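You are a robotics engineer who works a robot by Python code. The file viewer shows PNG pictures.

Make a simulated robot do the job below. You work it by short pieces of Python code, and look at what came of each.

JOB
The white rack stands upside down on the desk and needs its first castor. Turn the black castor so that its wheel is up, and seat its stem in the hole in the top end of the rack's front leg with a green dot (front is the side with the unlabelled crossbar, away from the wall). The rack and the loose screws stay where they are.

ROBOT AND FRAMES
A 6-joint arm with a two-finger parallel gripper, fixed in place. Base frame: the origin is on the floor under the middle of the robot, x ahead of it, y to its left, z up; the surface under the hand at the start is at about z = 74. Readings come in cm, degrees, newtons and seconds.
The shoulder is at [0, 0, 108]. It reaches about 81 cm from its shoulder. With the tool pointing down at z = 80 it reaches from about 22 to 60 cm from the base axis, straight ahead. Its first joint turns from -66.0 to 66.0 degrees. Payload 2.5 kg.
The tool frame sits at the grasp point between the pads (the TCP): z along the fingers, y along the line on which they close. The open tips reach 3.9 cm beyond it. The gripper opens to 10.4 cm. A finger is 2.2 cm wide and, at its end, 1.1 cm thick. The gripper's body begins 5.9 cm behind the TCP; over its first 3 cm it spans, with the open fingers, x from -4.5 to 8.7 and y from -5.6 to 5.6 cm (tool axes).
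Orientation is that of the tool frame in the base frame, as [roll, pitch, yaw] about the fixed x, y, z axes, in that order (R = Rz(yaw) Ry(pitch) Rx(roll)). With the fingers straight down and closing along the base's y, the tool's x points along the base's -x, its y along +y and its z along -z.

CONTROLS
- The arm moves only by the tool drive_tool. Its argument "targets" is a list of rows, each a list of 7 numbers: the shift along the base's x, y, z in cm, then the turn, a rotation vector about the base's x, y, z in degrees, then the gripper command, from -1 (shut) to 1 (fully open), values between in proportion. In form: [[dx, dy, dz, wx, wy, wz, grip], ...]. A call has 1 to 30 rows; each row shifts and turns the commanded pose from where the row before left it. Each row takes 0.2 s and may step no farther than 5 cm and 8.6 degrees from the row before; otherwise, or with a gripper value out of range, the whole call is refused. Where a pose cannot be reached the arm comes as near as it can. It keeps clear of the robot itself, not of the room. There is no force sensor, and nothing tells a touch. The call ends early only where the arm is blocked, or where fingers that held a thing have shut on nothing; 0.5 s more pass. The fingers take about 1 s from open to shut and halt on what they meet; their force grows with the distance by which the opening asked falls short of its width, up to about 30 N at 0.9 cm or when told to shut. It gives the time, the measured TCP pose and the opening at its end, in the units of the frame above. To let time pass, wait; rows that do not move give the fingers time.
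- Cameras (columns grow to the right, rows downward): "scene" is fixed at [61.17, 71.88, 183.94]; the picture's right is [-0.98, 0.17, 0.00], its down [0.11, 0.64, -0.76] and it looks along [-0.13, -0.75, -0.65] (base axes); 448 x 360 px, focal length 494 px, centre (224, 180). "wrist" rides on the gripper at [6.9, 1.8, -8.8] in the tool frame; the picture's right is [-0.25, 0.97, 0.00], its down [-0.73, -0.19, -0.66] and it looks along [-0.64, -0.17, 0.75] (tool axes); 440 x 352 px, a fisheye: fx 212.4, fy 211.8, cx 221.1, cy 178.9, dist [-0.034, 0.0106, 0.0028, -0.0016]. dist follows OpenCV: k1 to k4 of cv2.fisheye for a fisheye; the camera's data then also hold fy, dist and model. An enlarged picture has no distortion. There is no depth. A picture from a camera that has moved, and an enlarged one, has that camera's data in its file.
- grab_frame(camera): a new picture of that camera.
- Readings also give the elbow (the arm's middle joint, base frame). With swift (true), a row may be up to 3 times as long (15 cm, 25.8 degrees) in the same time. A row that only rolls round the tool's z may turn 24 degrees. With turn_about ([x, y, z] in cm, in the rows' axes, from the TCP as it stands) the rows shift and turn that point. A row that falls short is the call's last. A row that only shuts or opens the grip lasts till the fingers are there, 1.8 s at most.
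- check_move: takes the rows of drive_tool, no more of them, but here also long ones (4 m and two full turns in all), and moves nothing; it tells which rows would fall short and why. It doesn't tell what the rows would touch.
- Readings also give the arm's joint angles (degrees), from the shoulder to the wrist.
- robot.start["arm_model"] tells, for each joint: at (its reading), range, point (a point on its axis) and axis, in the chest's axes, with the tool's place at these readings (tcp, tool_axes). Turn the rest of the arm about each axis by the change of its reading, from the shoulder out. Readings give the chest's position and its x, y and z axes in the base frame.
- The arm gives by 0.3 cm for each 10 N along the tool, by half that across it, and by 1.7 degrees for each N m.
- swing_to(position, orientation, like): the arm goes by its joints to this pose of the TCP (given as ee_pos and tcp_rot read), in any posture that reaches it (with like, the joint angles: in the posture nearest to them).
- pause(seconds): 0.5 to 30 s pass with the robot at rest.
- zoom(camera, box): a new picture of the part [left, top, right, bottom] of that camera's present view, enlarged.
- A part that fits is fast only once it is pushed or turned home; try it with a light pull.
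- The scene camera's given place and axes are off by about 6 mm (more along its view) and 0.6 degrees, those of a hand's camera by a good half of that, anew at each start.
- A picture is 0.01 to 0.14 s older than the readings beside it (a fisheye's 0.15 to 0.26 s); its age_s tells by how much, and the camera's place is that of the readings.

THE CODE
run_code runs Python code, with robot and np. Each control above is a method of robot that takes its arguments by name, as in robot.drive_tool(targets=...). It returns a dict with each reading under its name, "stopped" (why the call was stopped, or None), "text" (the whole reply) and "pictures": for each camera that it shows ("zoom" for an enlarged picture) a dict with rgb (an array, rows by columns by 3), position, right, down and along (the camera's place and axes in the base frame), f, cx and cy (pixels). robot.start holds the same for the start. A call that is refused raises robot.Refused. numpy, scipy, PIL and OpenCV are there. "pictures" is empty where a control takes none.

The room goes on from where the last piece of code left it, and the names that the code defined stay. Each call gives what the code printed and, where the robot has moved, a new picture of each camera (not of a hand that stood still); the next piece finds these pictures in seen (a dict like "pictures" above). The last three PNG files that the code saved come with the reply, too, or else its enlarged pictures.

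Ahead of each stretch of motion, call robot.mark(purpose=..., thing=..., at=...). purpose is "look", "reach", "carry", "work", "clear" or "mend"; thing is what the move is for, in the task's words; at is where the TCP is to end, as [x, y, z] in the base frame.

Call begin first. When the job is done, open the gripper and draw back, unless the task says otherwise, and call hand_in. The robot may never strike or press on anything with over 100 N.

Request:
begin()

```text
The code runs in /workdir/runs/start0.
time: 0.0
ee_pos: [24.0, 3.34, 128.25]
tcp_rot: [179.9, 0.0, 179.9]
width: 10.38
joint angles: [-7.9, -7.6, 0.0, 86.3, -44.8, 126.6, -36.9]
elbow: [-1.71, -0.64, 141.16]
chest position: [-0.03, 0.03, 108.06]
chest axes: [[1.0, 0.0, 0.0], [0.0, 1.0, 0.0], [0.0, 0.0, 1.0]]
at 0 s; pictures: scene, wrist
```

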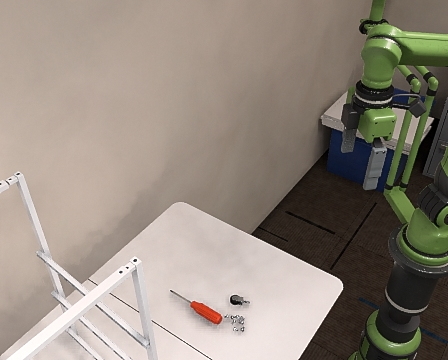

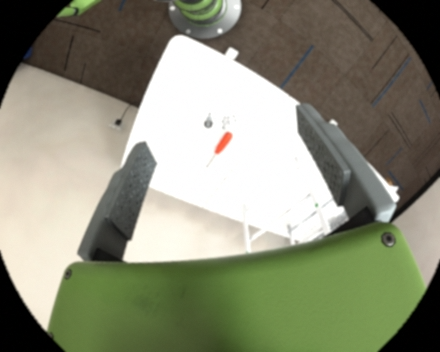

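```python
print(robot.start.keys())
print(robot.start['arm_model'])
for k,v in robot.start['pictures'].items():
    print(k,{a:b for a,b in v.items() if a!='rgb'})
z1=robot.zoom(camera='scene',box=[205,275,280,335])
z2=robot.zoom(camera='scene',box=[90,240,165,300])
z3=robot.zoom(camera='scene',box=[0,160,250,360])
print(z1['text'])
print({a:b for a,b in z1['pictures']['zoom'].items() if a!='rgb'}, z1['pictures']['zoom']['rgb'].shape)
```

```text
dict_keys(['stopped', 'text', 'time', 'ee_pos', 'tcp_rot', 'width', 'joint angles', 'elbow', 'chest position', 'chest axes', 'pictures', 'arm_model'])
{'at': [-7.92, -7.62, 0.0, 86.27, -44.84, 126.6, -36.92], 'range': [[-64.0, 64.0], [-84.0, 118.0], [0.0, 0.0], [2.0, 147.0], [-164.0, 164.0], [-164.0, 164.0], [-172.0, 172.0]], 'point': [[0.0, 0.0, -11.5], [0.0, 0.0, 0.0], [-1.3, -0.18, 9.81], [-1.65, -0.23, 33.07], [6.21, 0.86, 37.46], [24.04, 3.34, 41.07], [24.04, 3.34, 34.67]], 'axis': [[0.0, 0.0, -1.0], [-0.1378, 0.9905, 0.0], [0.0, 0.0, 0.0], [-0.1378, 0.9905, 0.0], [0.9711, 0.1351, 0.1969], [0.5202, 0.6923, -0.5002], [0.0, 0.0, -1.0]], 'slides': [False, False, False, False, False, False, False], 'tcp': [24.04, 3.34, 20.22], 'tool_axes': [[-1.0, 0.0, 0.0], [0.0, 1.0, 0.0], [0.0, 0.0, -1.0]]}
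scene {'position': array([ 61.17,  71.88, 183.94]), 'right': array([-0.985 ,  0.1726,  0.    ]), 'down': array([ 0.1121,  0.6395, -0.7606]), 'along': array([-0.1313, -0.7492, -0.6492]), 'f': 494.5, 'cx': 224.0, 'cy': 180.0, 'age_s': 0.105}
wrist {'position': array([ 17.15,   5.29, 136.87]), 'right': array([ 2.542e-01,  9.672e-01, -6.000e-04]), 'down': array([ 0.7295, -0.1913,  0.6567]), 'along': array([ 0.635 , -0.1673, -0.7542]), 'f': 212.4, 'cx': 221.1, 'cy': 178.9, 'fy': 211.8, 'dist': array([-0.034 ,  0.0106,  0.0028, -0.0016]), 'model': 'fisheye', 'age_s': 0.232}
5.97 times; it has an f, cx and cy of its own
{'position': array([ 61.17,  71.88, 183.94]), 'right': array([-0.985 ,  0.1726,  0.    ]), 'down': array([ 0.1121,  0.6395, -0.7606]), 'along': array([-0.1313, -0.7492, -0.6492]), 'f': 2954.1, 'cx': 113.5, 'cy': -566.7, 'age_s': 0.105} (360, 448, 3)
at 0 s; pictures: 002_zoom.png, 003_zoom.png, 004_zoom.png
```

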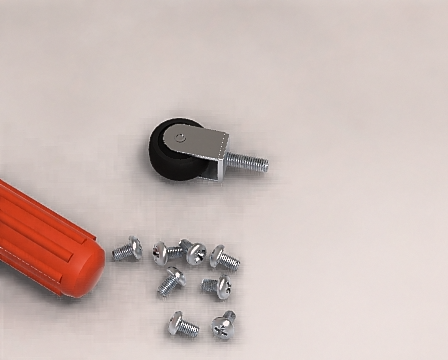

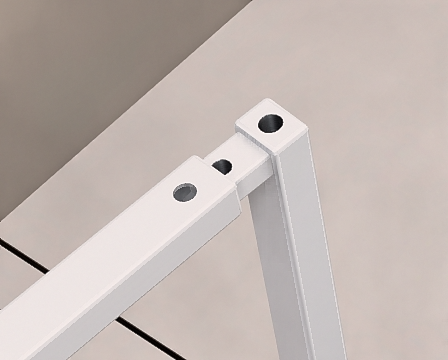

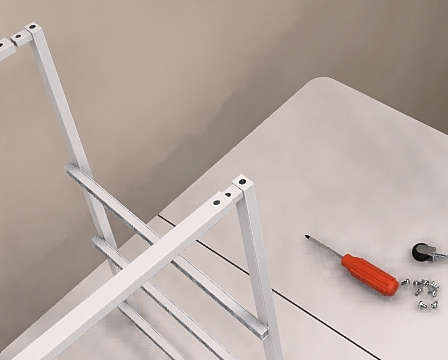

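```python
w1=robot.zoom(camera='wrist',box=[225,160,365,272])
w2=robot.zoom(camera='wrist',box=[280,180,353,238])
w3=robot.zoom(camera='wrist',box=[182,100,255,158])
for w in (w1,w2,w3):
    print(w['text'])
    print({a:b for a,b in w['pictures']['zoom'].items() if a!='rgb'})
```

```text
2.34 times; it has an f, cx and cy of its own
{'position': array([ 17.15,   5.29, 136.87]), 'right': array([ 2.542e-01,  9.672e-01, -6.000e-04]), 'down': array([ 0.7295, -0.1913,  0.6567]), 'along': array([ 0.635 , -0.1673, -0.7542]), 'f': 497.8, 'cx': -9.5, 'cy': 101.0, 'age_s': 0.232}
4.43 times; it has an f, cx and cy of its own
{'position': array([ 17.15,   5.29, 136.87]), 'right': array([ 2.542e-01,  9.672e-01, -6.000e-04]), 'down': array([ 0.7295, -0.1913,  0.6567]), 'along': array([ 0.635 , -0.1673, -0.7542]), 'f': 941.1, 'cx': -268.8, 'cy': 57.9, 'age_s': 0.232}
5.64 times; it has an f, cx and cy of its own
{'position': array([ 17.15,   5.29, 136.87]), 'right': array([ 2.542e-01,  9.672e-01, -6.000e-04]), 'down': array([ 0.7295, -0.1913,  0.6567]), 'along': array([ 0.635 , -0.1673, -0.7542]), 'f': 1198.3, 'cx': 235.9, 'cy': 517.5, 'age_s': 0.232}
at 0 s; pictures: 005_zoom.png, 006_zoom.png, 007_zoom.png
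```

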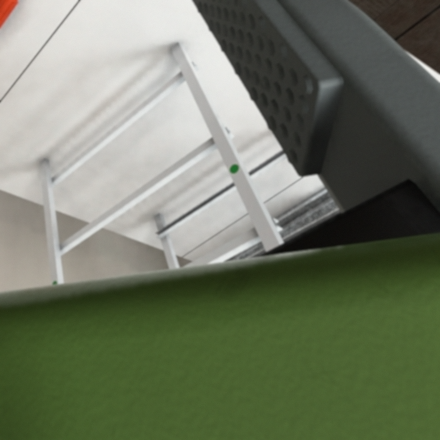

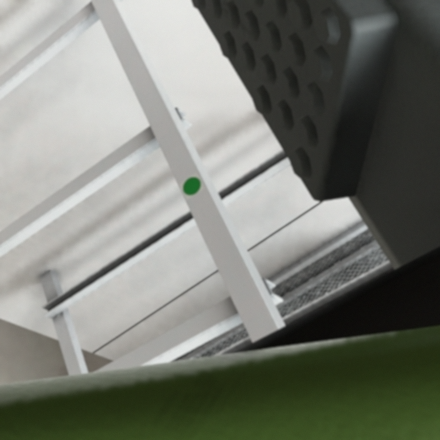

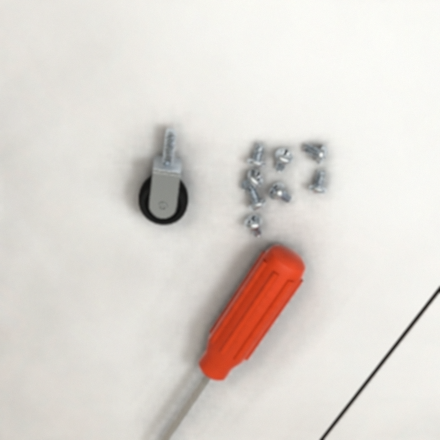

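```python
import cv2
from scipy.spatial.transform import Rotation as Rot
from PIL import Image
np.set_printoptions(precision=3,suppress=True)
def P(z): return z['pictures']['zoom']
def ray(p,u,v):
    if p.get('model')=='fisheye':
        K=np.array([[p['f'],0,p['cx']],[0,p['fy'],p['cy']],[0,0,1]])
        x,y=cv2.fisheye.undistortPoints(np.array([[[u,v]]],float),K,np.array(p['dist']))[0,0]
    else:
        x=(u-p['cx'])/p['f']; y=(v-p['cy'])/p.get('fy',p['f'])
    d=p['along']+x*p['right']+y*p['down']
    return np.array(p['position'],float), d/np.linalg.norm(d)
def onz(p,u,v,z):
    o,d=ray(p,u,v); return o+d*(z-o[2])/d[2]
def proj(p,X):
    d=np.array(X,float)-p['position']; c=np.array([d@p['right'],d@p['down'],d@p['along']])
    if p.get('model')=='fisheye':
        r=np.hypot(c[0],c[1]); th=np.arctan2(r,c[2]); k=p['dist']
        td=th*(1+k[0]*th**2+k[1]*th**4+k[2]*th**6+k[3]*th**8)
        return np.array([p['cx']+p['f']*td*c[0]/r,p['cy']+p['fy']*td*c[1]/r])
    return np.array([p['cx']+p['f']*c[0]/c[2],p['cy']+p['f']*c[1]/c[2]])
def tri(*rays):
    A=np.zeros((3,3));b=np.zeros(3)
    for o,d in rays:
        M=np.eye(3)-np.outer(d,d);A+=M;b+=M@o
    X=np.linalg.solve(A,b)
    return X,[round(float(np.linalg.norm(np.cross(X-o,d))),3) for o,d in rays]
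print('axle',tri(ray(P(z1),180.5,137.5),ray(P(w3),163,205)))
print('stem tip',tri(ray(P(z1),268,166),ray(P(w3),170.5,127)))
print('driver end',tri(ray(P(z1),95,272),ray(P(w3),288,252)))
for z in (74,75,76):
    print(z,onz(P(z1),180.5,137.5,z),onz(P(w3),163,205,z),onz(P(z1),268,166,z),onz(P(w3),170.5,127,z))
print('foot front',onz(P(w1),177,46,74),'foot back',onz(P(w1),44,160,74),'far',onz(P(w1),160,215,74))
for z in (105,110,115,120,125):
    print(z,onz(P(z2),270.5,123,z),onz(P(z3),32,27,z))
a=robot.zoom(camera='wrist',box=[225,225,285,273])
a=robot.zoom(camera='scene',box=[0,160,75,220])
a=robot.zoom(camera='scene',box=[20,240,170,360])
```

```text
axle (array([44.975, -5.859, 75.871]), [0.605, 0.605])
stem tip (array([41.295, -4.403, 74.801]), [0.563, 0.563])
driver end (array([49.778,  0.032, 75.438]), [0.549, 0.549])
74 [44.369 -6.598 74.   ] [46.315 -6.684 74.   ] [40.83 -4.43 74.  ] [42.047 -4.954 74.   ]
75 [44.522 -5.884 75.   ] [45.851 -6.494 75.   ] [41.015 -3.736 75.   ] [41.651 -4.791 75.   ]
76 [44.675 -5.17  76.   ] [45.387 -6.303 76.   ] [41.2   -3.042 76.   ] [41.255 -4.628 76.   ]
foot front [66.538 21.726 74.   ] foot back [86.744 -2.706 74.   ] far [109.643  17.595  74.   ]
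105 [ 67.668   2.828 105.   ] [ 95.441 -30.285 105.   ]
110 [ 67.256   7.202 110.   ] [ 93.27  -23.814 110.   ]
115 [ 66.845  11.576 115.   ] [ 91.1   -17.343 115.   ]
120 [ 66.433  15.949 120.   ] [ 88.929 -10.872 120.   ]
125 [ 66.022  20.323 125.   ] [ 86.758  -4.401 125.   ]
at 0 s; pictures: 008_zoom.png, 009_zoom.png, 010_zoom.png
```

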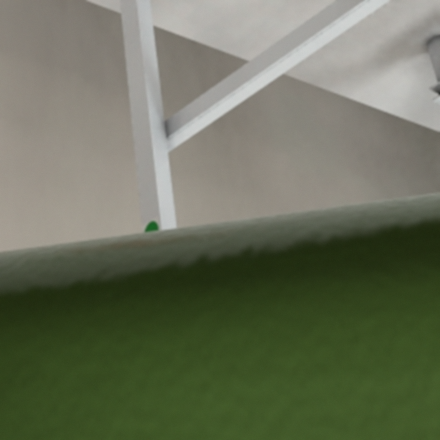

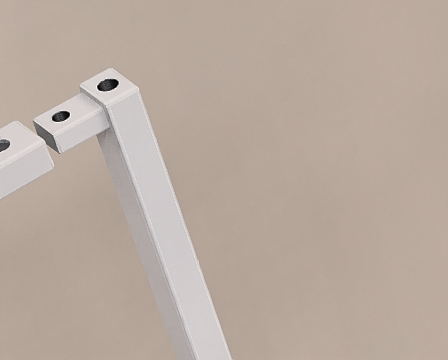

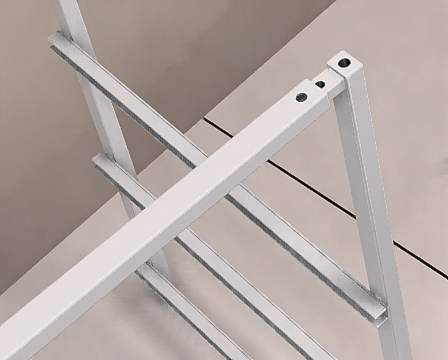

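```python
g1=robot.zoom(camera='scene',box=[300,85,440,197])
g2=robot.zoom(camera='wrist',box=[60,120,200,270])
g3=robot.zoom(camera='scene',box=[222,286,258,315])
print(g3['text'],{a:b for a,b in P(g3).items() if a!='rgb'})
```

```text
12.41 times; it has an f, cx and cy of its own {'position': array([ 61.17,  71.88, 183.94]), 'right': array([-0.985,  0.173,  0.   ]), 'down': array([ 0.112,  0.639, -0.761]), 'along': array([-0.131, -0.749, -0.649]), 'f': 6139.2, 'cx': 25.4, 'cy': -1315.9, 'age_s': 0.105}
at 0 s; pictures: 011_zoom.png, 012_zoom.png, 013_zoom.png
```

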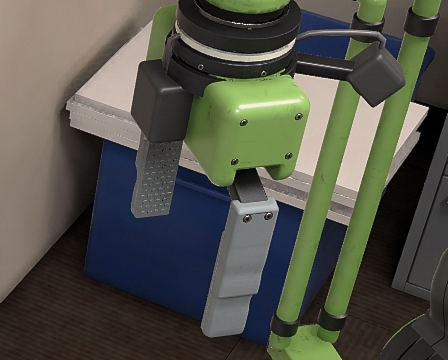

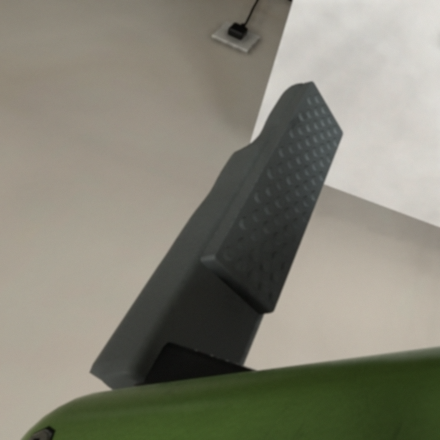

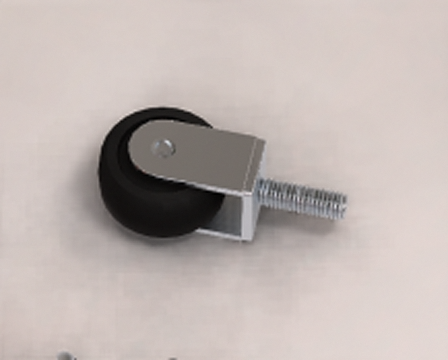

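```python
from scipy.optimize import least_squares
AM=robot.start['arm_model']; q0=np.array(AM['at']); CH=np.array([0,0,108.03])
def fk(q):
    p=np.array(AM['tcp'],float); R=np.array(AM['tool_axes'],float).T
    for i in range(6,-1,-1):
        a=np.array(AM['axis'][i],float)
        if np.linalg.norm(a)<.5: continue
        Ri=Rot.from_rotvec(a/np.linalg.norm(a)*np.radians(q[i]-q0[i])).as_matrix()
        c=np.array(AM['point'][i]); p=c+Ri@(p-c); R=Ri@R
    return p+CH,R
IDX=[0,1,3,4,5,6]
LO=np.array([AM['range'][i][0] for i in IDX]);HI=np.array([AM['range'][i][1] for i in IDX])
def ik(p,R,qi):
    def f(x):
        q=np.zeros(7);q[IDX]=x;pp,RR=fk(q)
        return np.r_[pp-p,np.degrees(Rot.from_matrix(RR@R.T).as_rotvec())*.3]
    s=least_squares(f,np.clip(np.array(qi)[IDX],LO+.01,HI-.01),bounds=(LO,HI))
    q=np.zeros(7);q[IDX]=s.x
    return q,round(float(np.linalg.norm(s.fun)),3)
R0=np.diag([-1.,1,-1])
def Rt(yaw,up):  # up: 0 = straight down, 90 = level, pointing outward along yaw
    return Rot.from_euler('z',yaw,degrees=True).as_matrix()@Rot.from_euler('y',-up,degrees=True).as_matrix()@R0
# castor heading
for nm,p,pts in (('scene',P(g3),[(163,147,75.75),(257,167,75.75),(345,207,74.87),(260,192,74.87)]),('wrist',P(w3),[(163,205,75.75),(166,171,75.75),(170.5,127,74.87),(167.5,163,74.87)])):
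    X=[onz(p,*a) for a in pts];print(nm,X)
    for a,b in((0,1),(0,2),(3,2)):
        d=X[a]-X[b];print(np.degrees(np.arctan2(d[1],d[0])),np.linalg.norm(d[:2]))
qg,e=ik(np.array([45,-6,78.1]),Rt(-22,0),q0);print(qg,e)
for yaw in (-22,-10,0,10,18,30,40,50):
  for up in (90,75):
    R=Rt(yaw,up); pf=np.array([66,21.5,131])-3.0*R[:,2]
    q=qg.copy(); mx=0
    for s in np.linspace(0,1,25)[1:]:
        pp=np.array([45,-6,78.1])*(1-s)+pf*s
        qn,e=ik(pp,Rt(-22+(yaw+22)*s,up*s),q); mx=max(mx,np.abs(qn-q).max()); q=qn
    print(yaw,up,q,e,round(mx,1))
```

```text
scene [array([44.668, -5.369, 75.75 ]), array([42.806, -4.525, 75.75 ]), array([41.023, -3.827, 74.87 ]), array([42.722, -4.511, 74.87 ])]
-24.37019375300888 2.044662954662428
-22.93276058920749 3.958054109734407
-21.929939180939144 1.8312218202234702
wrist [array([45.503, -6.351, 75.75 ]), array([43.644, -5.613, 75.75 ]), array([41.702, -4.812, 74.87 ]), array([43.604, -5.556, 74.87 ])]
-21.656352563637636 1.9996521929573108
-22.042664326728815 4.100405162638378
-21.369096361474107 2.0422159267467435
[ 7.593 61.302  0.    90.588 -8.315 32.581  6.093] 0.0
-22 90 [ -34.749   48.232    0.      41.161 -107.777   66.575   71.09 ] 0.0 9.5
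-22 75 [-33.828  56.95    0.     10.531 -82.406  76.312  35.199] 0.651 15.4
-10 90 [ -31.106   38.151    0.      60.375 -112.387   48.688   90.088] 0.0 8.7
-10 75 [-30.495  41.278   0.     41.426 -74.996  53.546  49.564] 0.0 8.5
0 90 [ -27.036   33.2      0.      69.256 -121.67    34.277  107.141] 0.0 8.2
0 75 [-26.592  34.957   0.     53.078 -65.616  36.318  50.091] 0.0 6.1
10 90 [ -22.222   30.462    0.      74.005 -144.565   21.802  135.12 ] 0.0 8.1
10 75 [-22.005  31.749   0.     58.714 -44.124  21.705  34.807] 0.0 5.4
18 90 [ -19.592   29.867    0.      73.676 -164.      14.923  157.04 ] 0.956 10.8
18 75 [-18.066  30.975   0.     60.048  -4.326  16.16   -3.784] 0.0 5.9
30 90 [ -18.76    30.257    0.      69.214 -164.       5.14   161.026] 4.239 57.7
30 75 [-12.228  32.694   0.     57.082  41.495  26.913 -57.464] 0.0 7.4
40 90 [  -7.365   34.857    0.      66.336   96.589   39.815 -120.404] 0.0 41.2
40 75 [ -7.878  36.979   0.     49.439  47.835  42.809 -73.34 ] 0.0 8.1
50 90 [  -3.646   40.796    0.      55.488   81.524   54.456 -113.076] 0.0 24.4
50 75 [ -4.302  45.226   0.     33.782  44.59   61.071 -79.194] 0.0 13.1
at 0 s; pictures: none, as the robot has not moved
```

```python
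def pose(r): return np.array(r['ee_pos'],float), Rot.from_euler('xyz',r['tcp_rot'],degrees=True).as_matrix()
def show(p,name,pts=(),lines=(),s=2,gam=1.0):
    im=np.array(p['rgb']).astype(np.uint8)
    if gam!=1: im=(255*(im/255.)**gam).astype(np.uint8)
    im=cv2.resize(im,None,fx=s,fy=s,interpolation=cv2.INTER_CUBIC)
    def pp(X):
        u=(proj(p,X)+.5)*s-.5; return (int(round(u[0]*16)),int(round(u[1]*16)))
    for X in pts: cv2.circle(im,pp(X),2*16,(255,0,0),-1,cv2.LINE_AA,4)
    for L in lines:
        for a,b in zip(L[:-1],L[1:]): cv2.line(im,pp(a),pp(b),(255,0,255),1,cv2.LINE_AA,4)
    Image.fromarray(im).save(name)
p0,Rs=pose(robot.start)
def pads(p,R,w):
    return [[p+R@np.array([x,sg*w/2,z]) for x,z in((1.1,-2),(1.1,3.9),(-1.1,3.9),(-1.1,-2))] for sg in(1,-1)]
g4=robot.zoom(camera='wrist',box=[275,90,395,210])
show(P(g2),'a.png',lines=pads(p0,Rs,10.38),gam=.7)
show(P(g4),'b.png',lines=pads(p0,Rs,10.38),gam=.7)
show(P(g1),'c.png',lines=pads(p0,Rs,10.38),gam=.7)
```

```text
at 0 s; pictures: a.png, b.png, c.png
```

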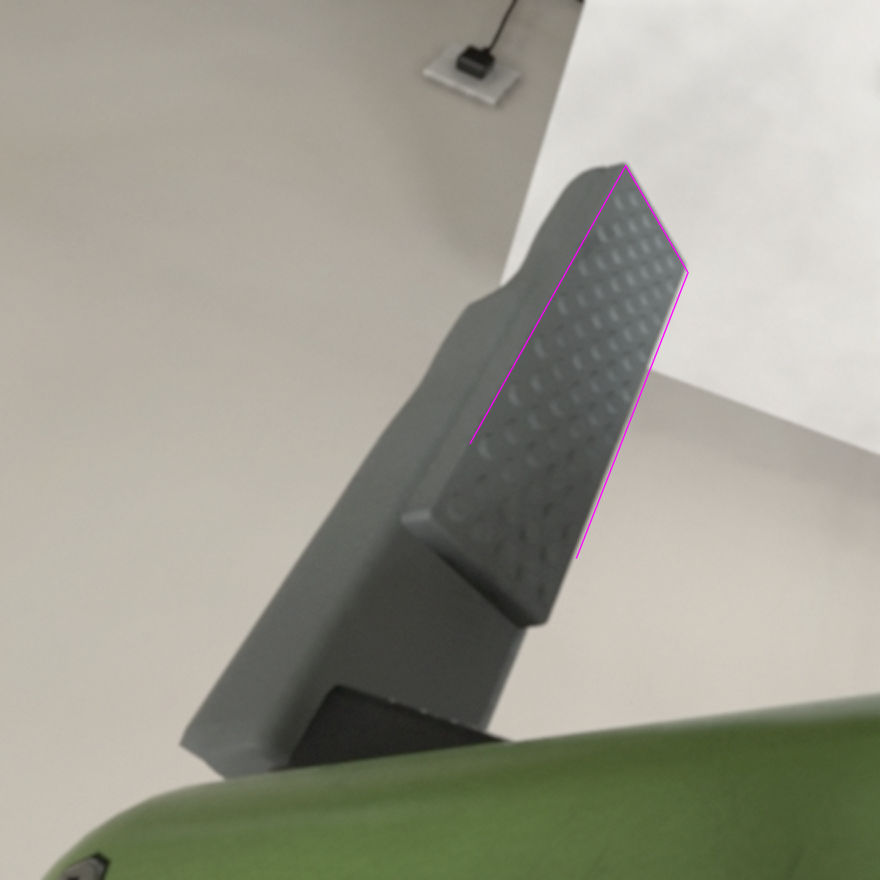

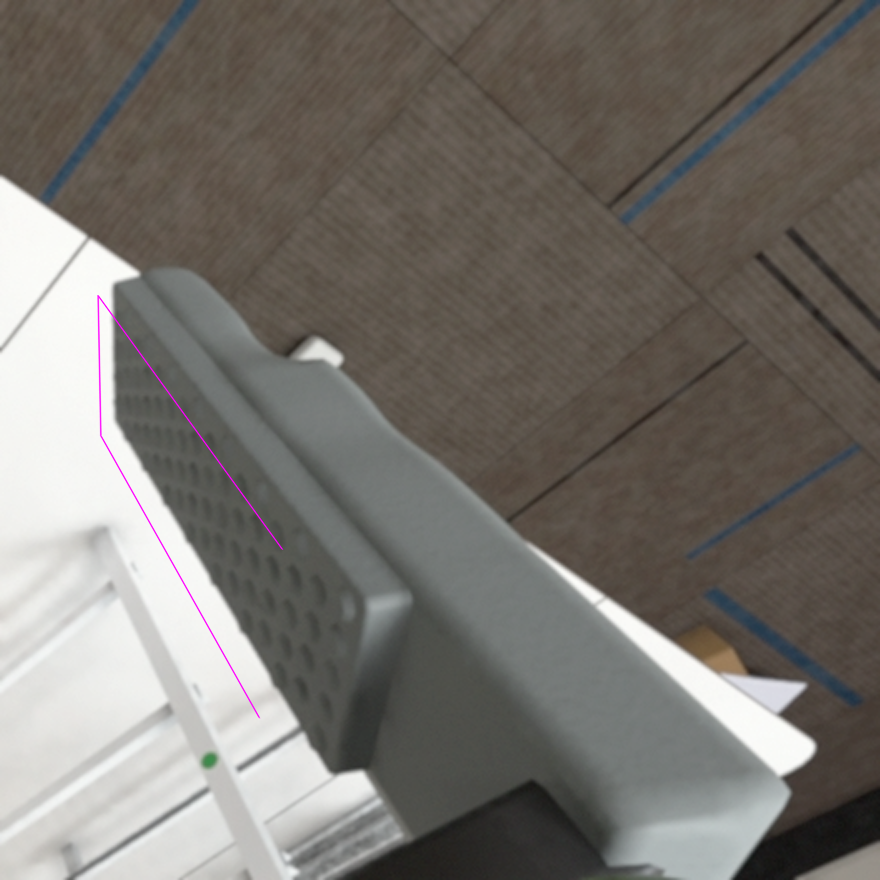

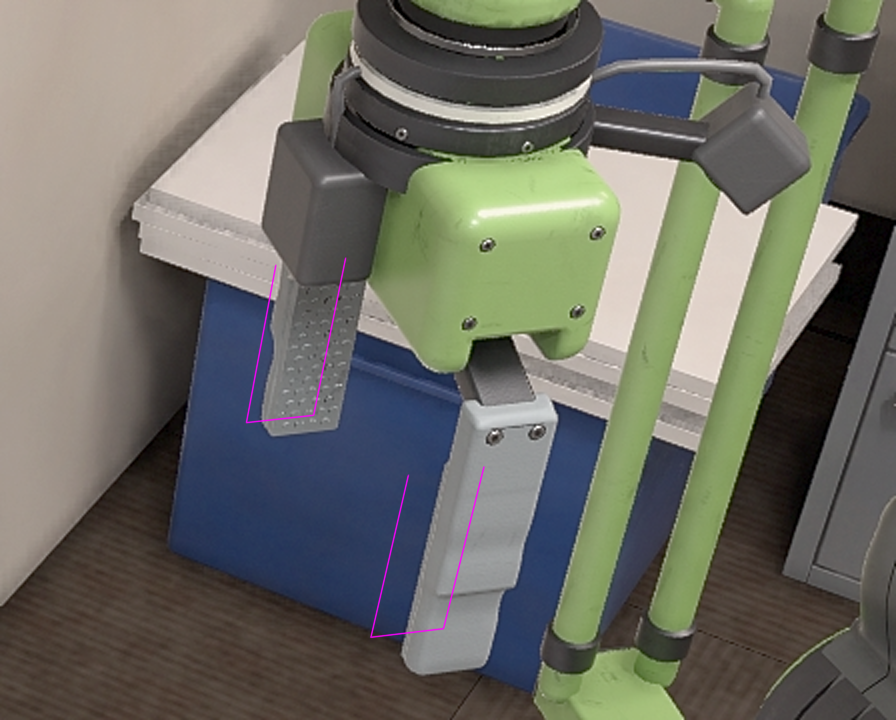

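```python
cmd={'p':p0.copy(),'R':Rs.copy(),'g':1.0}
LOG=[]
def gw(w): return 2*w/10.4-1
def rows_to(p,R,g=None,n=10):
    g=cmd['g'] if g is None else g
    rv=np.degrees(Rot.from_matrix(R@cmd['R'].T).as_rotvec()); dp=np.array(p)-cmd['p']
    t=np.linspace(0,1,n+1); s=t*t*(3-2*t)
    return [[*map(float,dp*(s[i+1]-s[i])),*map(float,rv*(s[i+1]-s[i])),float(cmd['g']+(g-cmd['g'])*s[i+1])] for i in range(n)]
def drive(rows):
    global last
    r=robot.drive_tool(targets=rows)
    for w in rows:
        cmd['p']=cmd['p']+np.array(w[:3]); cmd['R']=Rot.from_rotvec(np.radians(w[3:6])).as_matrix()@cmd['R']; cmd['g']=w[6]
    last=r; LOG.append(r)
    print(r['text']); print('cmd',cmd['p'],Rot.from_matrix(cmd['R']).as_euler('xyz',degrees=True))
    return r
Rg=Rt(-22,-15); A=np.array([45.6,-6.2,74.87])
ppre=A-10.5*Rg[:,2]
rows=rows_to(ppre,Rg,gw(4.8),n=18)
c=robot.check_move(targets=rows);print(c['text'])
print(ppre, ik(ppre,Rg,qg), ik(A-4*Rg[:,2],Rg,qg))
```

```text
every row is in reach
[48.12  -7.218 85.012] (array([  9.865,  64.662,   0.   ,  63.495, -18.881,  78.652, -11.9  ]), 0.0) (array([  9.477,  69.855,   0.   ,  67.353, -14.664,  67.502,  -8.421]), 0.0)
at 0 s; pictures: scene, wrist
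```

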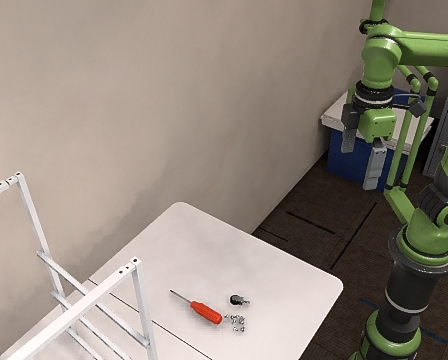

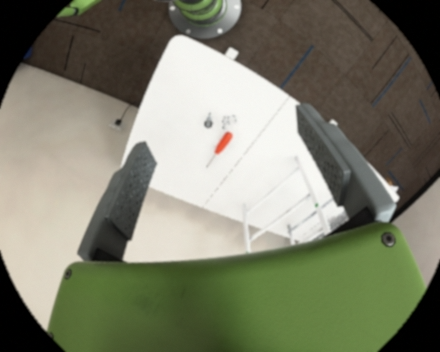

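```python
s_tip=robot.zoom(camera='wrist',box=[180,125,240,185])
s_foot=robot.zoom(camera='wrist',box=[275,145,335,215])
s_fing=robot.zoom(camera='scene',box=[325,130,405,195])
s_rack0=robot.zoom(camera='scene',box=[117,247,153,276])
robot.mark(purpose='reach',thing='black castor',at=[float(x) for x in A-4*Rg[:,2]])
r1=drive(rows)
def zoom_at(cam,X,h):
    p=robot.grab_frame(camera=cam)['pictures'][cam]
    u,v=proj(p,X); H,W=p['rgb'].shape[:2]
    hv=h*(0.8 if cam=='scene' else 1)
    b=[int(max(0,round(u-h))),int(max(0,round(v-hv))),int(min(W,round(u+h))),int(min(H,round(v+hv)))]
    return P(robot.zoom(camera=cam,box=b))
p1,R1=pose(r1)
c1=zoom_at('wrist',A,40); f1=zoom_at('wrist',p1+R1[:,2]*4.5,65); sc1=zoom_at('scene',p1+R1[:,2]*6,45)
show(c1,'a.png'); show(f1,'b.png',lines=pads(p1,R1,r1['width'])); show(sc1,'c.png',lines=pads(p1,R1,r1['width']))
```

```text
time: 4.0
ee_pos: [48.09, -7.38, 84.94]
tcp_rot: [-179.8, -15.0, 158.2]
width: 4.87
joint angles: [9.9, 64.7, 0.0, 63.3, -19.2, 78.9, -12.1]
elbow: [30.34, -5.01, 119.59]
joints allow a turn about the tool's z of: [180.0, -160.0]
chest position: [-0.03, 0.03, 108.06]
chest axes: [[1.0, 0.0, 0.0], [0.0, 1.0, 0.0], [0.0, 0.0, 1.0]]
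cmd [48.12  -7.218 85.012] [180. -15. 158.]
at 4 s; pictures: scene, wrist, a.png, b.png, c.png
```

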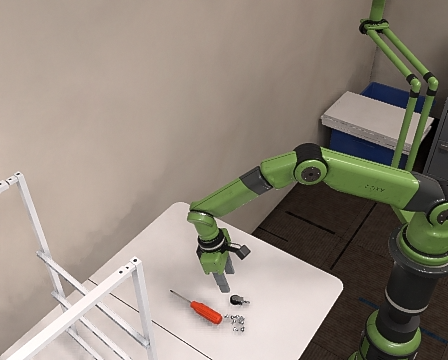

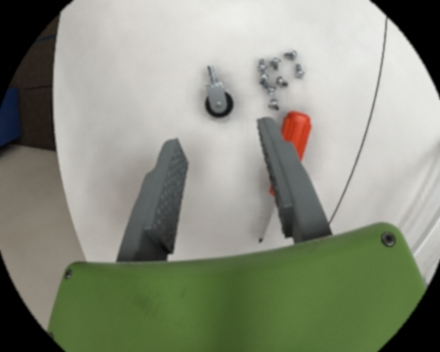

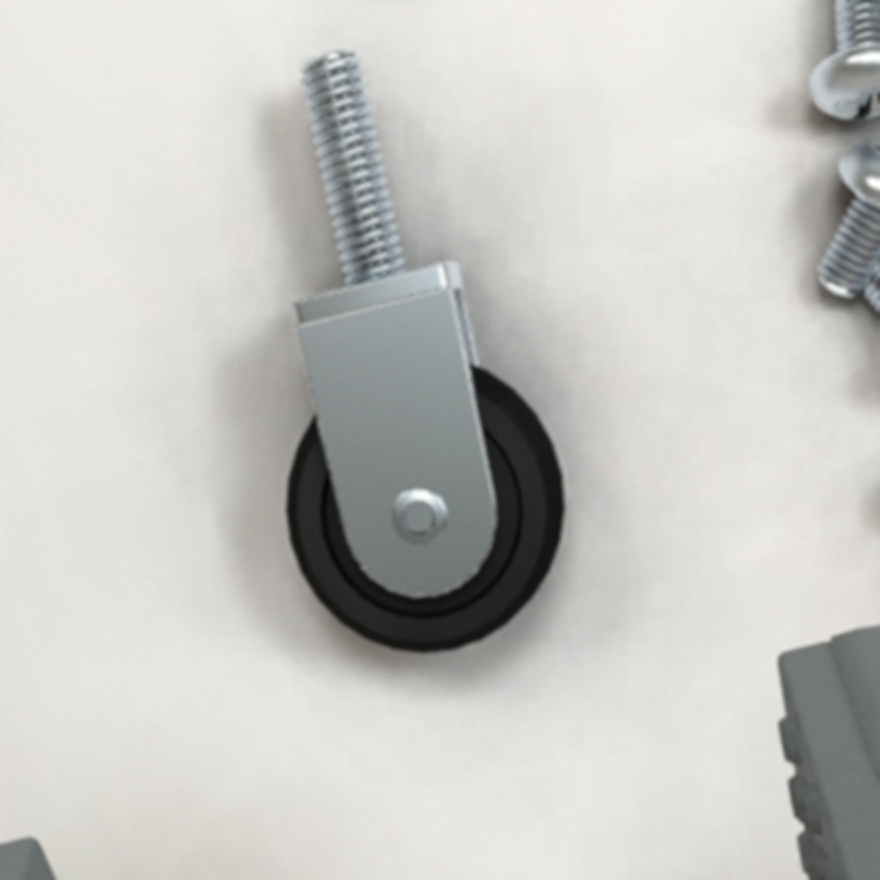

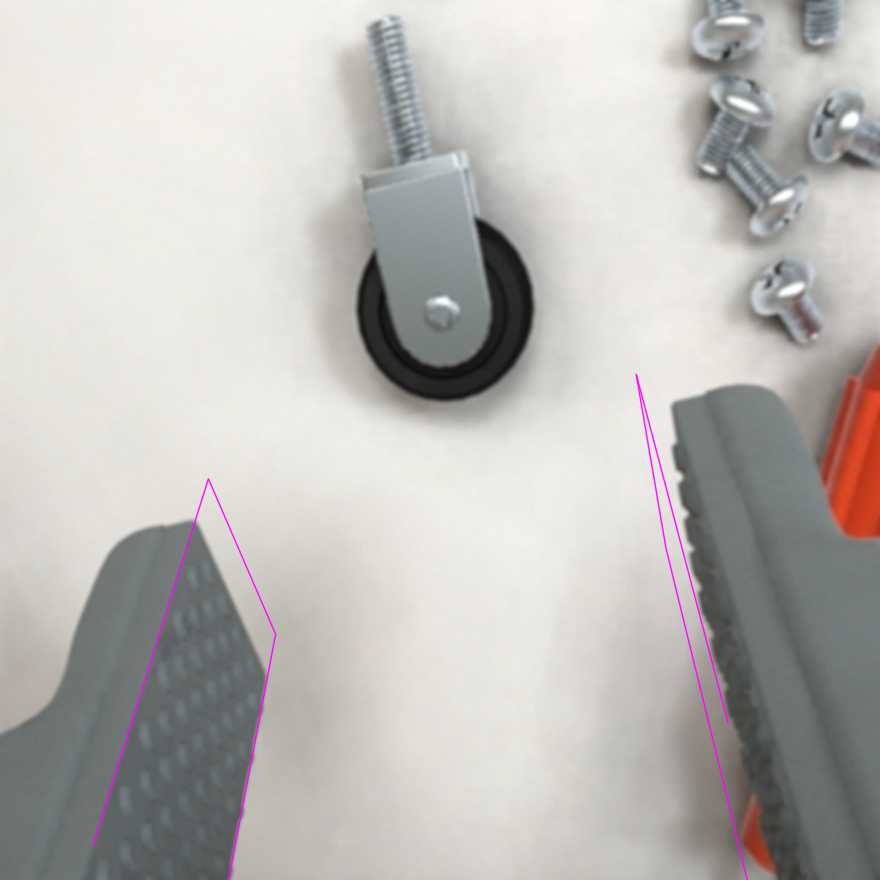

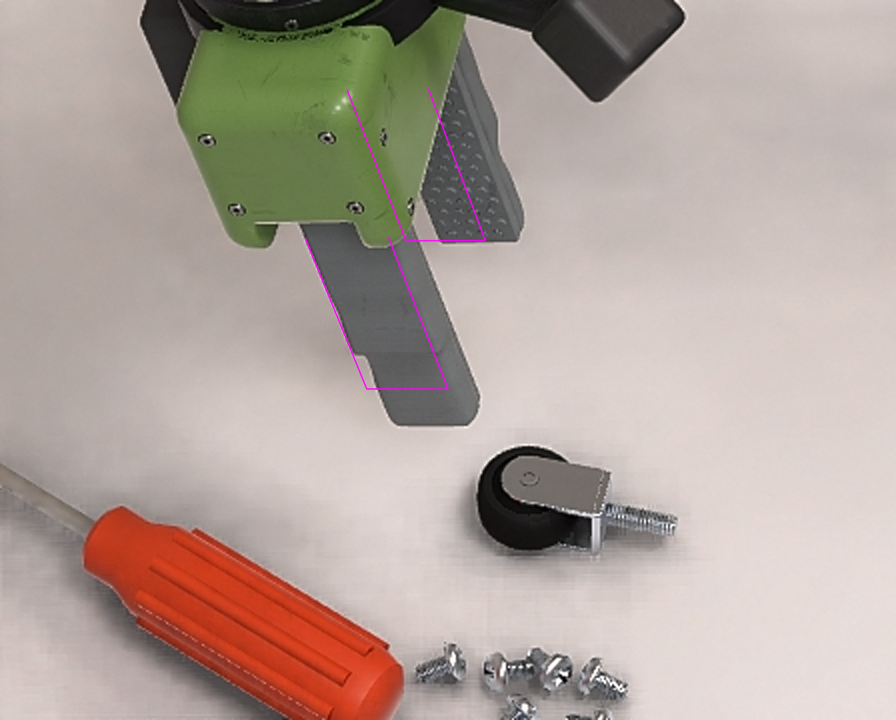

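```python
Tt=onz(P(z3),306,236,74.6); print(Tt)
t1=zoom_at('wrist',Tt,30); t2=zoom_at('scene',Tt,37)
ff=zoom_at('scene',p1+R1[:,2]*3+np.array([-.8,0,0]),18)
def tile(ps,name,s=1.5):
    ims=[cv2.resize(np.array(p['rgb']).astype(np.uint8),None,fx=s,fy=s,interpolation=cv2.INTER_CUBIC) for p in ps]
    H=max(i.shape[0] for i in ims)
    Image.fromarray(np.hstack([np.pad(i,((0,H-i.shape[0]),(0,0),(0,0))) for i in ims])).save(name)
    print([i.shape for i in ims])
tile([P(s_tip),t1,t2],'a.png',1)
show(ff,'b.png',gam=.8); show(P(s_fing),'c.png',gam=.8)
```

```text
[ 61.151 -11.423  74.6  ]
[(440, 440, 3), (440, 440, 3), (360, 448, 3)]
at 4 s; pictures: a.png, b.png, c.png
```

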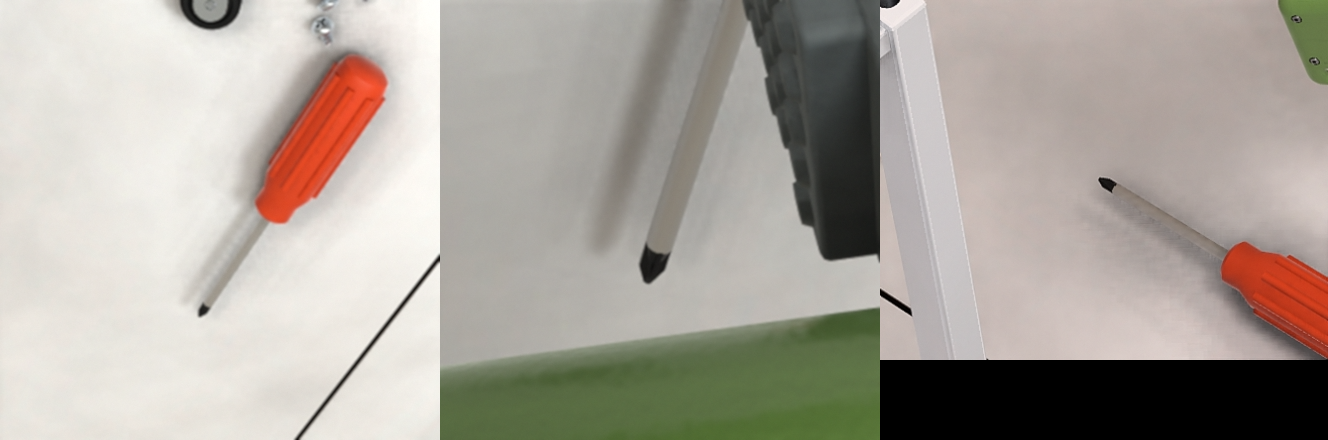

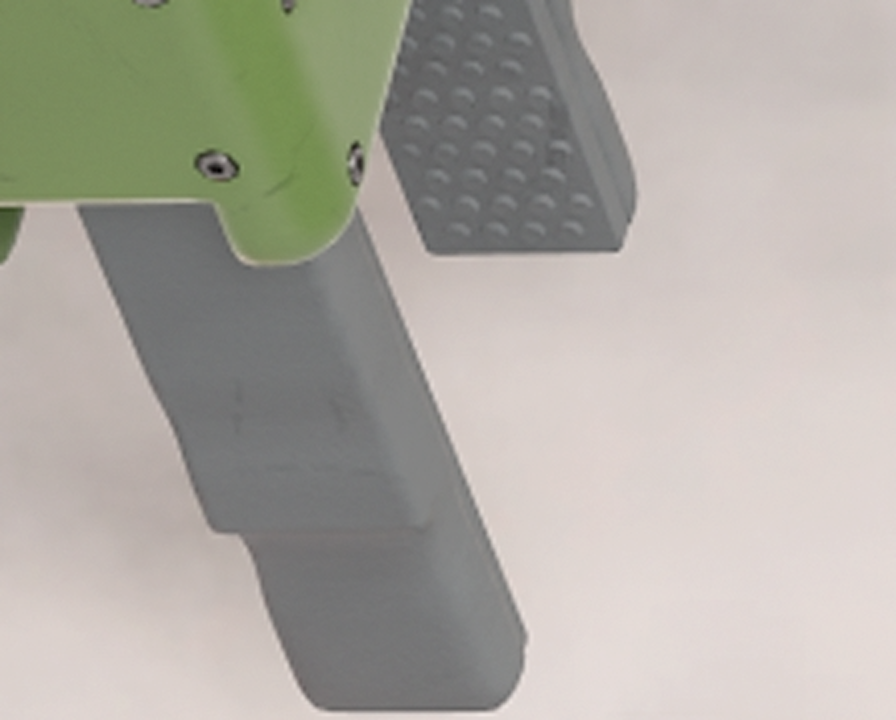

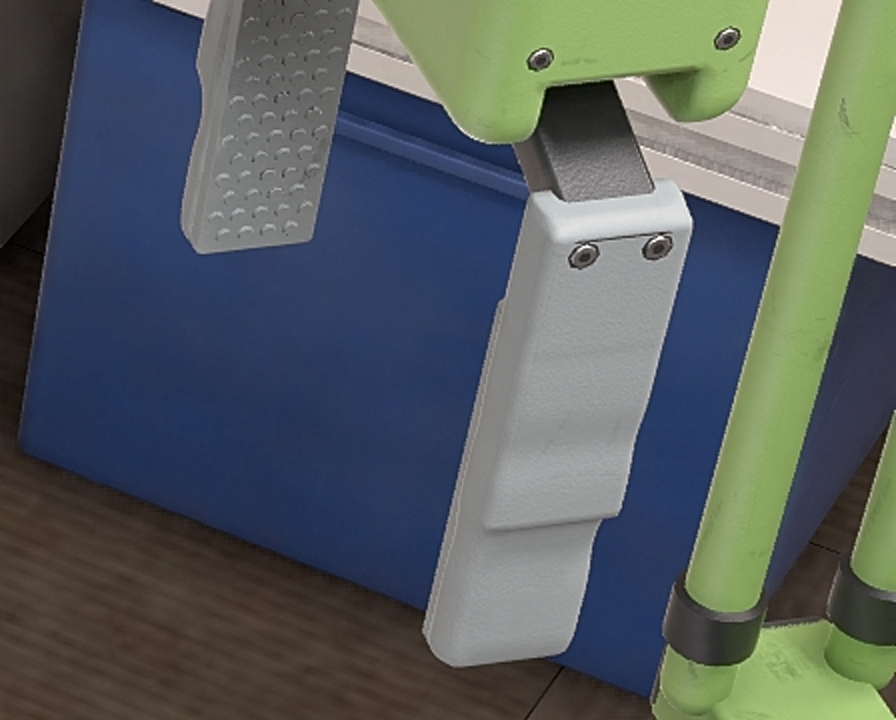

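```python
def h(u,v,s=2): return ((u+.5)/s-.5,(v+.5)/s-.5)
def is_scene(p): return np.linalg.norm(p['position']-np.array([61.17,71.88,183.94]))<.1
CAL={'w':np.zeros(6),'s':np.zeros(6)}
def cor(p,cal=None):
    cal=cal or CAL
    e=cal['s' if is_scene(p) else 'w']
    C=np.array([p['right'],p['down'],p['along']]).T
    q=dict(p); q['position']=p['position']+C@e[:3]
    C2=C@Rot.from_rotvec(np.radians(e[3:])).as_matrix()
    q['right'],q['down'],q['along']=C2.T
    return q
# finger obs: (pic, uv, pose idx, sx, sy)
POS=[(p0,Rs,10.38),(p1,R1,r1['width'])]
FO=[(P(g2),h(624,163),0,1,-1),(P(g2),h(686,268),0,-1,-1),(P(g4),h(112,285),0,1,1),(P(g4),h(114,418),0,-1,1),
    (f1,h(196,519),1,1,-1),(f1,h(266,677),1,-1,-1),(f1,h(671,403),1,1,1),(c1,h(778,655),1,1,1),(c1,h(37,837),1,1,-1),
    (P(s_fing),h(197,254),0,-1,-1),(P(s_fing),h(312,242),0,1,-1),(P(s_fing),h(422,630),0,-1,1),
    (ff,h(428,254),1,-1,-1),(ff,h(623,251),1,1,-1),(ff,h(528,636),1,1,1)]
TO={'axle':[(P(z1),(180.5,137.5)),(sc1,h(529.5,478.5)),(P(w3),(163,205)),(c1,h(419,517)),(f1,h(441.5,313.5))],
    'tip':[(P(g3),(345,207)),(P(w3),(170.5,128)),(c1,h(329,58))],
    'cL':[(P(g3),(265,141)),(P(w3),(154.5,156.5)),(c1,h(293,301))],
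    'cR':[(P(g3),(252,194)),(P(w3),(181.5,164)),(c1,h(449,261))],
    'sd':[(P(s_tip),(203.5,310.5)),(t1,(213.5,264)),(t2,(227.5,184.5))]}
del TO['cL'][1],TO['cR'][1]
names=list(TO)
X0=np.concatenate([tri(*[ray(p,*uv) for p,uv in TO[n]])[0] for n in names])
def res(x):
    cal={'w':x[:6],'s':x[6:12]}; zt=[3.9+x[15],x[12]]; out=[]
    for p,uv,i,sx,sy in FO:
        pp,RR,w=POS[i]; X=pp+RR@np.array([sx*x[14],sy*(w/2+x[13]),zt[i]])
        o,d=ray(cor(p,cal),*uv); out+=list(np.cross(X-o,d)/(.06 if is_scene(p) else .03))
    for k,n in enumerate(names):
        X=x[16+3*k:19+3*k]
        for p,uv in TO[n]:
            o,d=ray(cor(p,cal),*uv); out+=list(np.cross(X-o,d)/(.04 if is_scene(p) else .03+.0015*np.linalg.norm(X-o)))
    out+=list(x[:3]/.25)+list(x[3:6]/.3)+list(x[6:9]/np.array([.5,.5,1]))+list(x[9:12]/.5)+[(x[13]-.1)/.1,(x[14]-1.1)/.05,x[15]/.05]
    return np.array(out)
s=least_squares(res,np.r_[np.zeros(12),3.5,.1,1.1,0,X0])
sd=np.sqrt(np.diag(np.linalg.inv(s.jac.T@s.jac)))
print(s.cost,len(s.fun));print(s.x[:16]);print(sd[:16])
CAL={'w':s.x[:6],'s':s.x[6:12]}
F={n:s.x[16+3*k:19+3*k] for k,n in enumerate(names)}
for k,n in enumerate(names):print(n,F[n],sd[16+3*k:19+3*k])
```

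```text
8.608581145069138 105
[-0.096  0.101  0.041 -0.049 -0.11   0.334 -0.204 -0.093 -0.095  0.317
 -0.367  0.337  2.858  0.105  1.067  0.004]
[0.026 0.041 0.084 0.093 0.093 0.124 0.359 0.334 0.296 0.164 0.175 0.147
 0.062 0.022 0.012 0.049]
axle [45.666 -6.592 75.687] [0.037 0.053 0.13 ]
tip [42.027 -5.043 74.772] [0.049 0.066 0.15 ]
cL [43.49  -6.449 75.572] [0.047 0.076 0.167]
cR [44.063 -5.077 75.698] [0.045 0.067 0.152]
sd [ 62.064 -12.062  75.265] [0.059 0.086 0.141]
at 4 s; pictures: none, as the robot has not moved
```

```python
cc=cor(c1)
L,Rr,B=[onz(cc,*h(*uv),74.85) for uv in((287,510),(565,504),(426,652))]
print(L,Rr,B,(L+Rr)/2,np.linalg.norm(L-Rr))
o,d=ray(cor(P(g3)),250,240); t=((F['cR']-o)[:2]@d[:2])/(d[:2]@d[:2]); print('fork bottom',o+t*d)
A=np.array([45.66,-6.59,74.82]); Rg=Rt(-22.9,-15)
pg=A-1.97*Rg[:,2]
r2=drive(rows_to(pg-0.55*Rg[:,2]+np.array([0.02,.08,0.03]),Rg,gw(3.8),n=8))
p2,R2=pose(r2)
c2=zoom_at('wrist',A+np.array([-1.2,.5,0]),55); sc2=zoom_at('scene',A+np.array([-2,0.3,0.5]),22)
def reach(w): return 3.9-.378*(10.38-w)/2
def pads(p,R,w):
    return [[p+R@np.array([x,sg*(w/2+.105),z]) for x,z in((1.07,-2),(1.07,reach(w)),(-1.07,reach(w)),(-1.07,-2))] for sg in(1,-1)]
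show(cor(c2),'a.png',pts=list(F.values())[:4],lines=pads(p2,R2,r2['width'])); show(cor(sc2),'b.png',pts=list(F.values())[:4],lines=pads(p2,R2,r2['width']))
```

```text
[44.901 -7.76  74.85 ] [46.483 -5.469 74.85 ] [46.831 -7.447 74.85 ] [45.692 -6.615 74.85 ] 2.784510323794552
fork bottom [44.071 -5.079 74.076]
time: 6.1
ee_pos: [46.27, -6.88, 77.08]
tcp_rot: [-179.7, -15.1, 156.9]
width: 3.73
joint angles: [9.9, 71.8, 0.0, 66.8, -14.1, 65.9, -7.4]
elbow: [31.52, -5.41, 115.72]
joints allow a turn about the tool's z of: [180.0, -160.0]
chest position: [-0.03, 0.03, 108.06]
chest axes: [[1.0, 0.0, 0.0], [0.0, 1.0, 0.0], [0.0, 0.0, 1.0]]
cmd [46.281 -6.764 77.284] [180.  -15.  157.1]
at 6 s; pictures: scene, wrist, a.png, b.png
```

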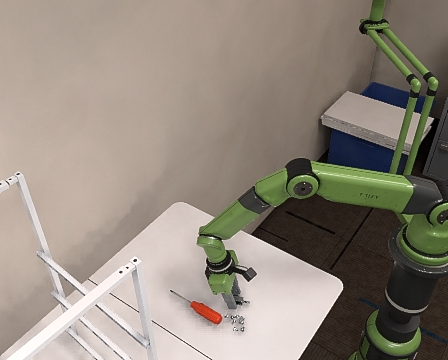

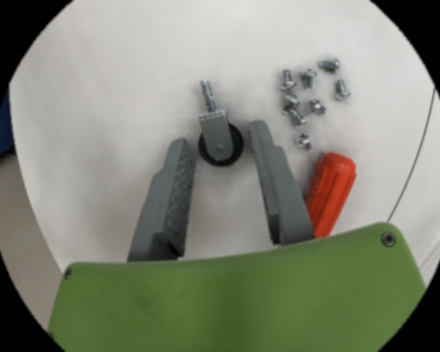

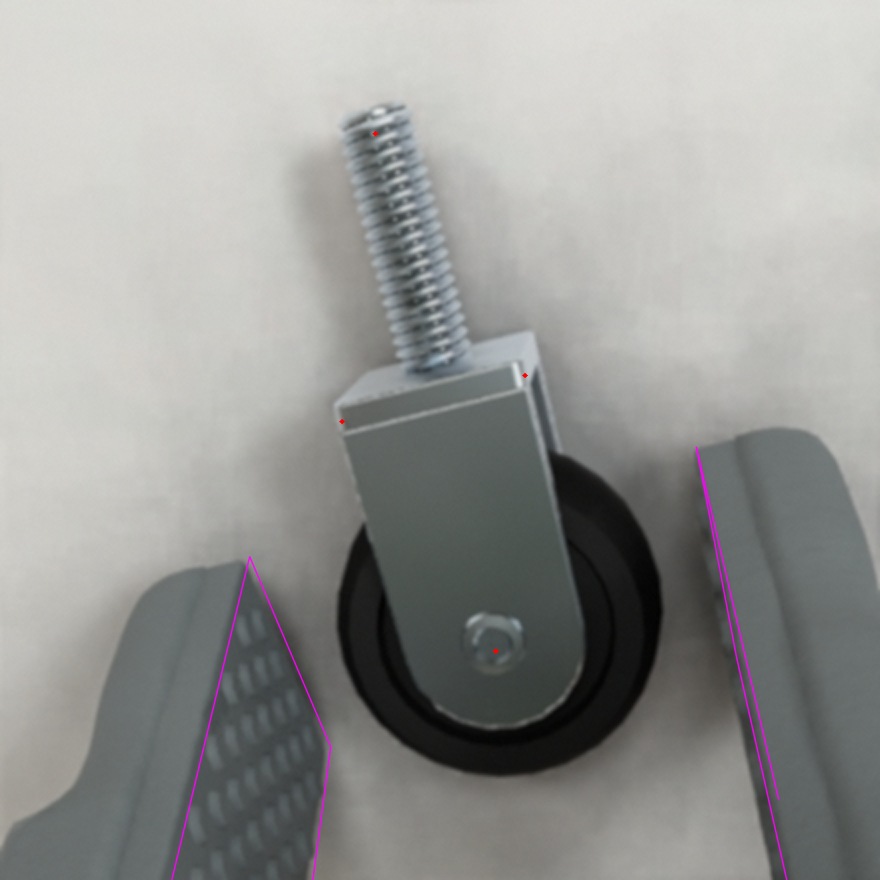

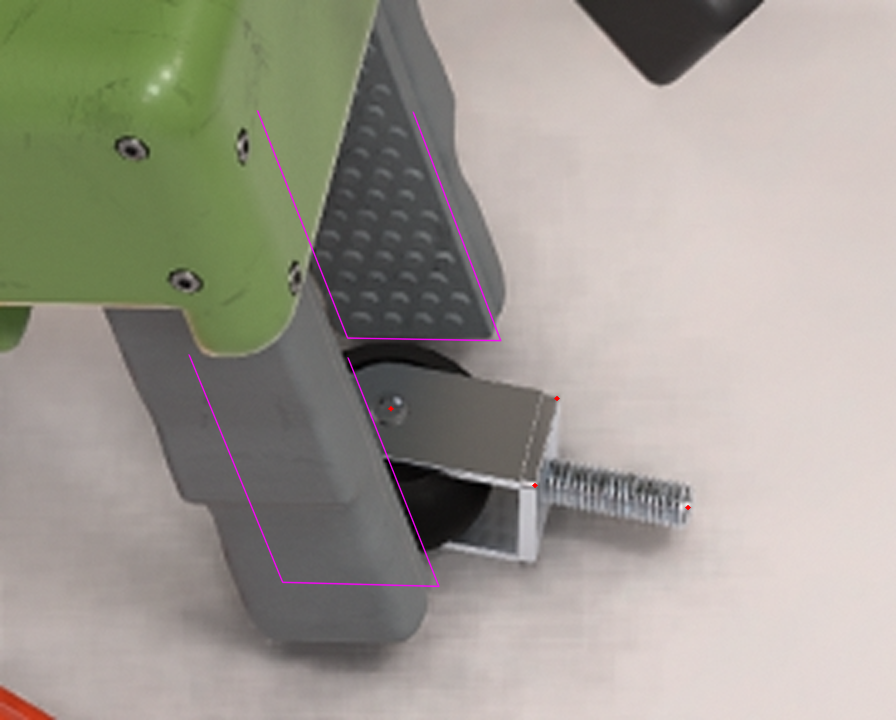

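```python
POS.append((p2,R2,r2['width']))
FO+=[(c2,h(247,561),2,1,-1),(c2,h(329,745),2,-1,-1),(c2,h(696,447),2,1,1),(sc2,h(492,338),2,1,-1),(sc2,h(428,583),2,1,1)]
TO['axle']+=[(c2,h(493,643)),(sc2,h(391,409))]; TO['tip']+=[(c2,h(375,116))]; TO['cL']+=[(c2,h(336,406))]; TO['cR']+=[(c2,h(520,360))]
def move_cam(p,i,e):
    q=dict(p); D=Rot.from_rotvec(np.radians(e[3:])).as_matrix(); c=POS[i][0]
    q['position']=c+e[:3]+D@(p['position']-c)
    for k in('right','down','along'):q[k]=D@p[k]
    return q
def which(p): return int(np.argmin([np.linalg.norm(p['position']-(a+R@np.array([6.9,1.8,-8.8]))) for a,R,w in POS]))
def res(x):
    cal={'w':x[:6],'s':x[6:12]}; out=[]; E=x[31:49].reshape(3,6)
    def cam(p): return cor(p,cal) if is_scene(p) else move_cam(cor(p,cal),which(p),E[which(p)])
    for p,uv,i,sx,sy in FO:
        pp,RR,w=POS[i]; X=pp+E[i,:3]+Rot.from_rotvec(np.radians(E[i,3:])).as_matrix()@RR@np.array([sx*x[14],sy*(w/2+x[13]),3.9+x[15]-x[12]*(10.38-w)/2])
        o,d=ray(cam(p),*uv); out+=list(np.cross(X-o,d)/(.04 if is_scene(p) else .03))
    for k,n in enumerate(names):
        X=x[16+3*k:19+3*k]
        for p,uv in TO[n]:
            o,d=ray(cam(p),*uv); out+=list(np.cross(X-o,d)/(.04 if is_scene(p) else .025+.0005*np.linalg.norm(X-o)))
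    out+=list(x[:3]/.25)+list(x[3:6]/.3)+list(x[6:9]/np.array([.5,.5,1]))+list(x[9:12]/.5)+[(x[13]-.1)/.1,(x[14]-1.1)/.05,x[15]/.05]
    out+=list((E/np.array([.05]*3+[.12]*3)).ravel())
    return np.array(out)
x0=np.r_[s.x,np.zeros(18)];x0[12]=.378
s=least_squares(res,x0)
sd=np.sqrt(np.diag(np.linalg.inv(s.jac.T@s.jac)))
print(s.cost,len(s.fun));print(s.x[:16]);print(sd[:16]);E=s.x[31:].reshape(3,6);print(E)
CAL={'w':s.x[:6],'s':s.x[6:12]}
F={n:s.x[16+3*k:19+3*k] for k,n in enumerate(names)}
for k,n in enumerate(names):print(n,F[n],sd[16+3*k:19+3*k], R2.T@(F[n]-p2-E[2,:3]))
o,d=ray(cor(sc2),533,562); t=((F['cR']-o)[:2]@d[:2])/(d[:2]@d[:2]); print('fork bottom',o+t*d)
zt=3.9+s.x[15]-s.x[12]*(10.38-3.73)/2
print('low corner',p2+E[2,:3]+R2@np.array([-1.1,0,zt]))
d=F['axle']-F['tip'];print(np.degrees(np.arctan2(d[1],d[0])),np.linalg.norm(d[:2]))
W=np.r_[F['axle'][:2],F['tip'][2]];print('wheel in tool',R2.T@(W-p2-E[2,:3]),zt)
```

```text
14.904541363100204 153
[-0.097  0.12   0.03   0.019 -0.098  0.319 -0.381 -0.04  -0.161  0.338
 -0.276  0.284  0.382  0.107  1.066  0.003]
[0.031 0.046 0.07  0.123 0.118 0.118 0.311 0.288 0.282 0.139 0.149 0.134
 0.011 0.015 0.01  0.049]
[[-0.003 -0.009  0.    -0.012 -0.028 -0.007]
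 [-0.037  0.026 -0.001  0.005  0.06   0.009]
 [ 0.037 -0.016  0.    -0.006 -0.005  0.001]]
axle [45.621 -6.563 75.698] [0.043 0.047 0.094] [0.376 0.045 1.532]
tip [41.967 -5.002 74.747] [0.047 0.048 0.11 ] [3.964 0.058 3.486]
cL [43.425 -6.427 75.559] [0.046 0.053 0.126] [ 2.341 -0.688  2.211]
cR [44.006 -5.053 75.685] [0.045 0.048 0.114] [2.378 0.803 2.082]
sd [ 62.014 -12.031  75.255] [0.067 0.076 0.12 ] [-16.369   1.426  -2.534]
fork bottom [36.851 -2.683 62.742]
low corner [46.648 -7.057 74.252]
-23.131928485728356 3.972835204861221
wheel in tool [0.128 0.05  2.451] 2.6319304397266237
at 6 s; pictures: none, as the robot has not moved
```

```python
d=R2@np.array([.17,.05,.43]);print(d)
rows=[[*map(float,d*f),0,0,0,gw(3.1)] for f in(.2,.4,.4)]+[[0,0,0,0,0,0,-1]]
r3=drive(rows)
p3,R3=pose(r3)
def reach(w): return 3.9-.382*(10.38-w)/2
BOX=[165,70,275,180]
c3=P(robot.zoom(camera='wrist',box=BOX)); sc3=zoom_at('scene',A+np.array([-2,0.3,0.5]),22)
show(cor(c3),'a.png',pts=list(F.values())[:4],lines=pads(p3,R3,r3['width'])); show(cor(sc3),'b.png',pts=list(F.values())[:4],lines=pads(p3,R3,r3['width']))
```

```text
[-0.235  0.152 -0.371]
time: 7.9
ee_pos: [46.11, -6.72, 76.91]
tcp_rot: [-179.7, -15.1, 156.9]
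width: 2.74
joint angles: [9.7, 71.7, 0.0, 67.8, -13.6, 64.8, -7.0]
elbow: [31.95, -5.44, 115.82]
joints allow a turn about the tool's z of: [180.0, -160.0]
chest position: [-0.03, 0.03, 108.06]
chest axes: [[1.0, 0.0, 0.0], [0.0, 1.0, 0.0], [0.0, 0.0, 1.0]]
cmd [46.045 -6.612 76.913] [180.  -15.  157.1]
at 8 s; pictures: scene, wrist, a.png, b.png
```

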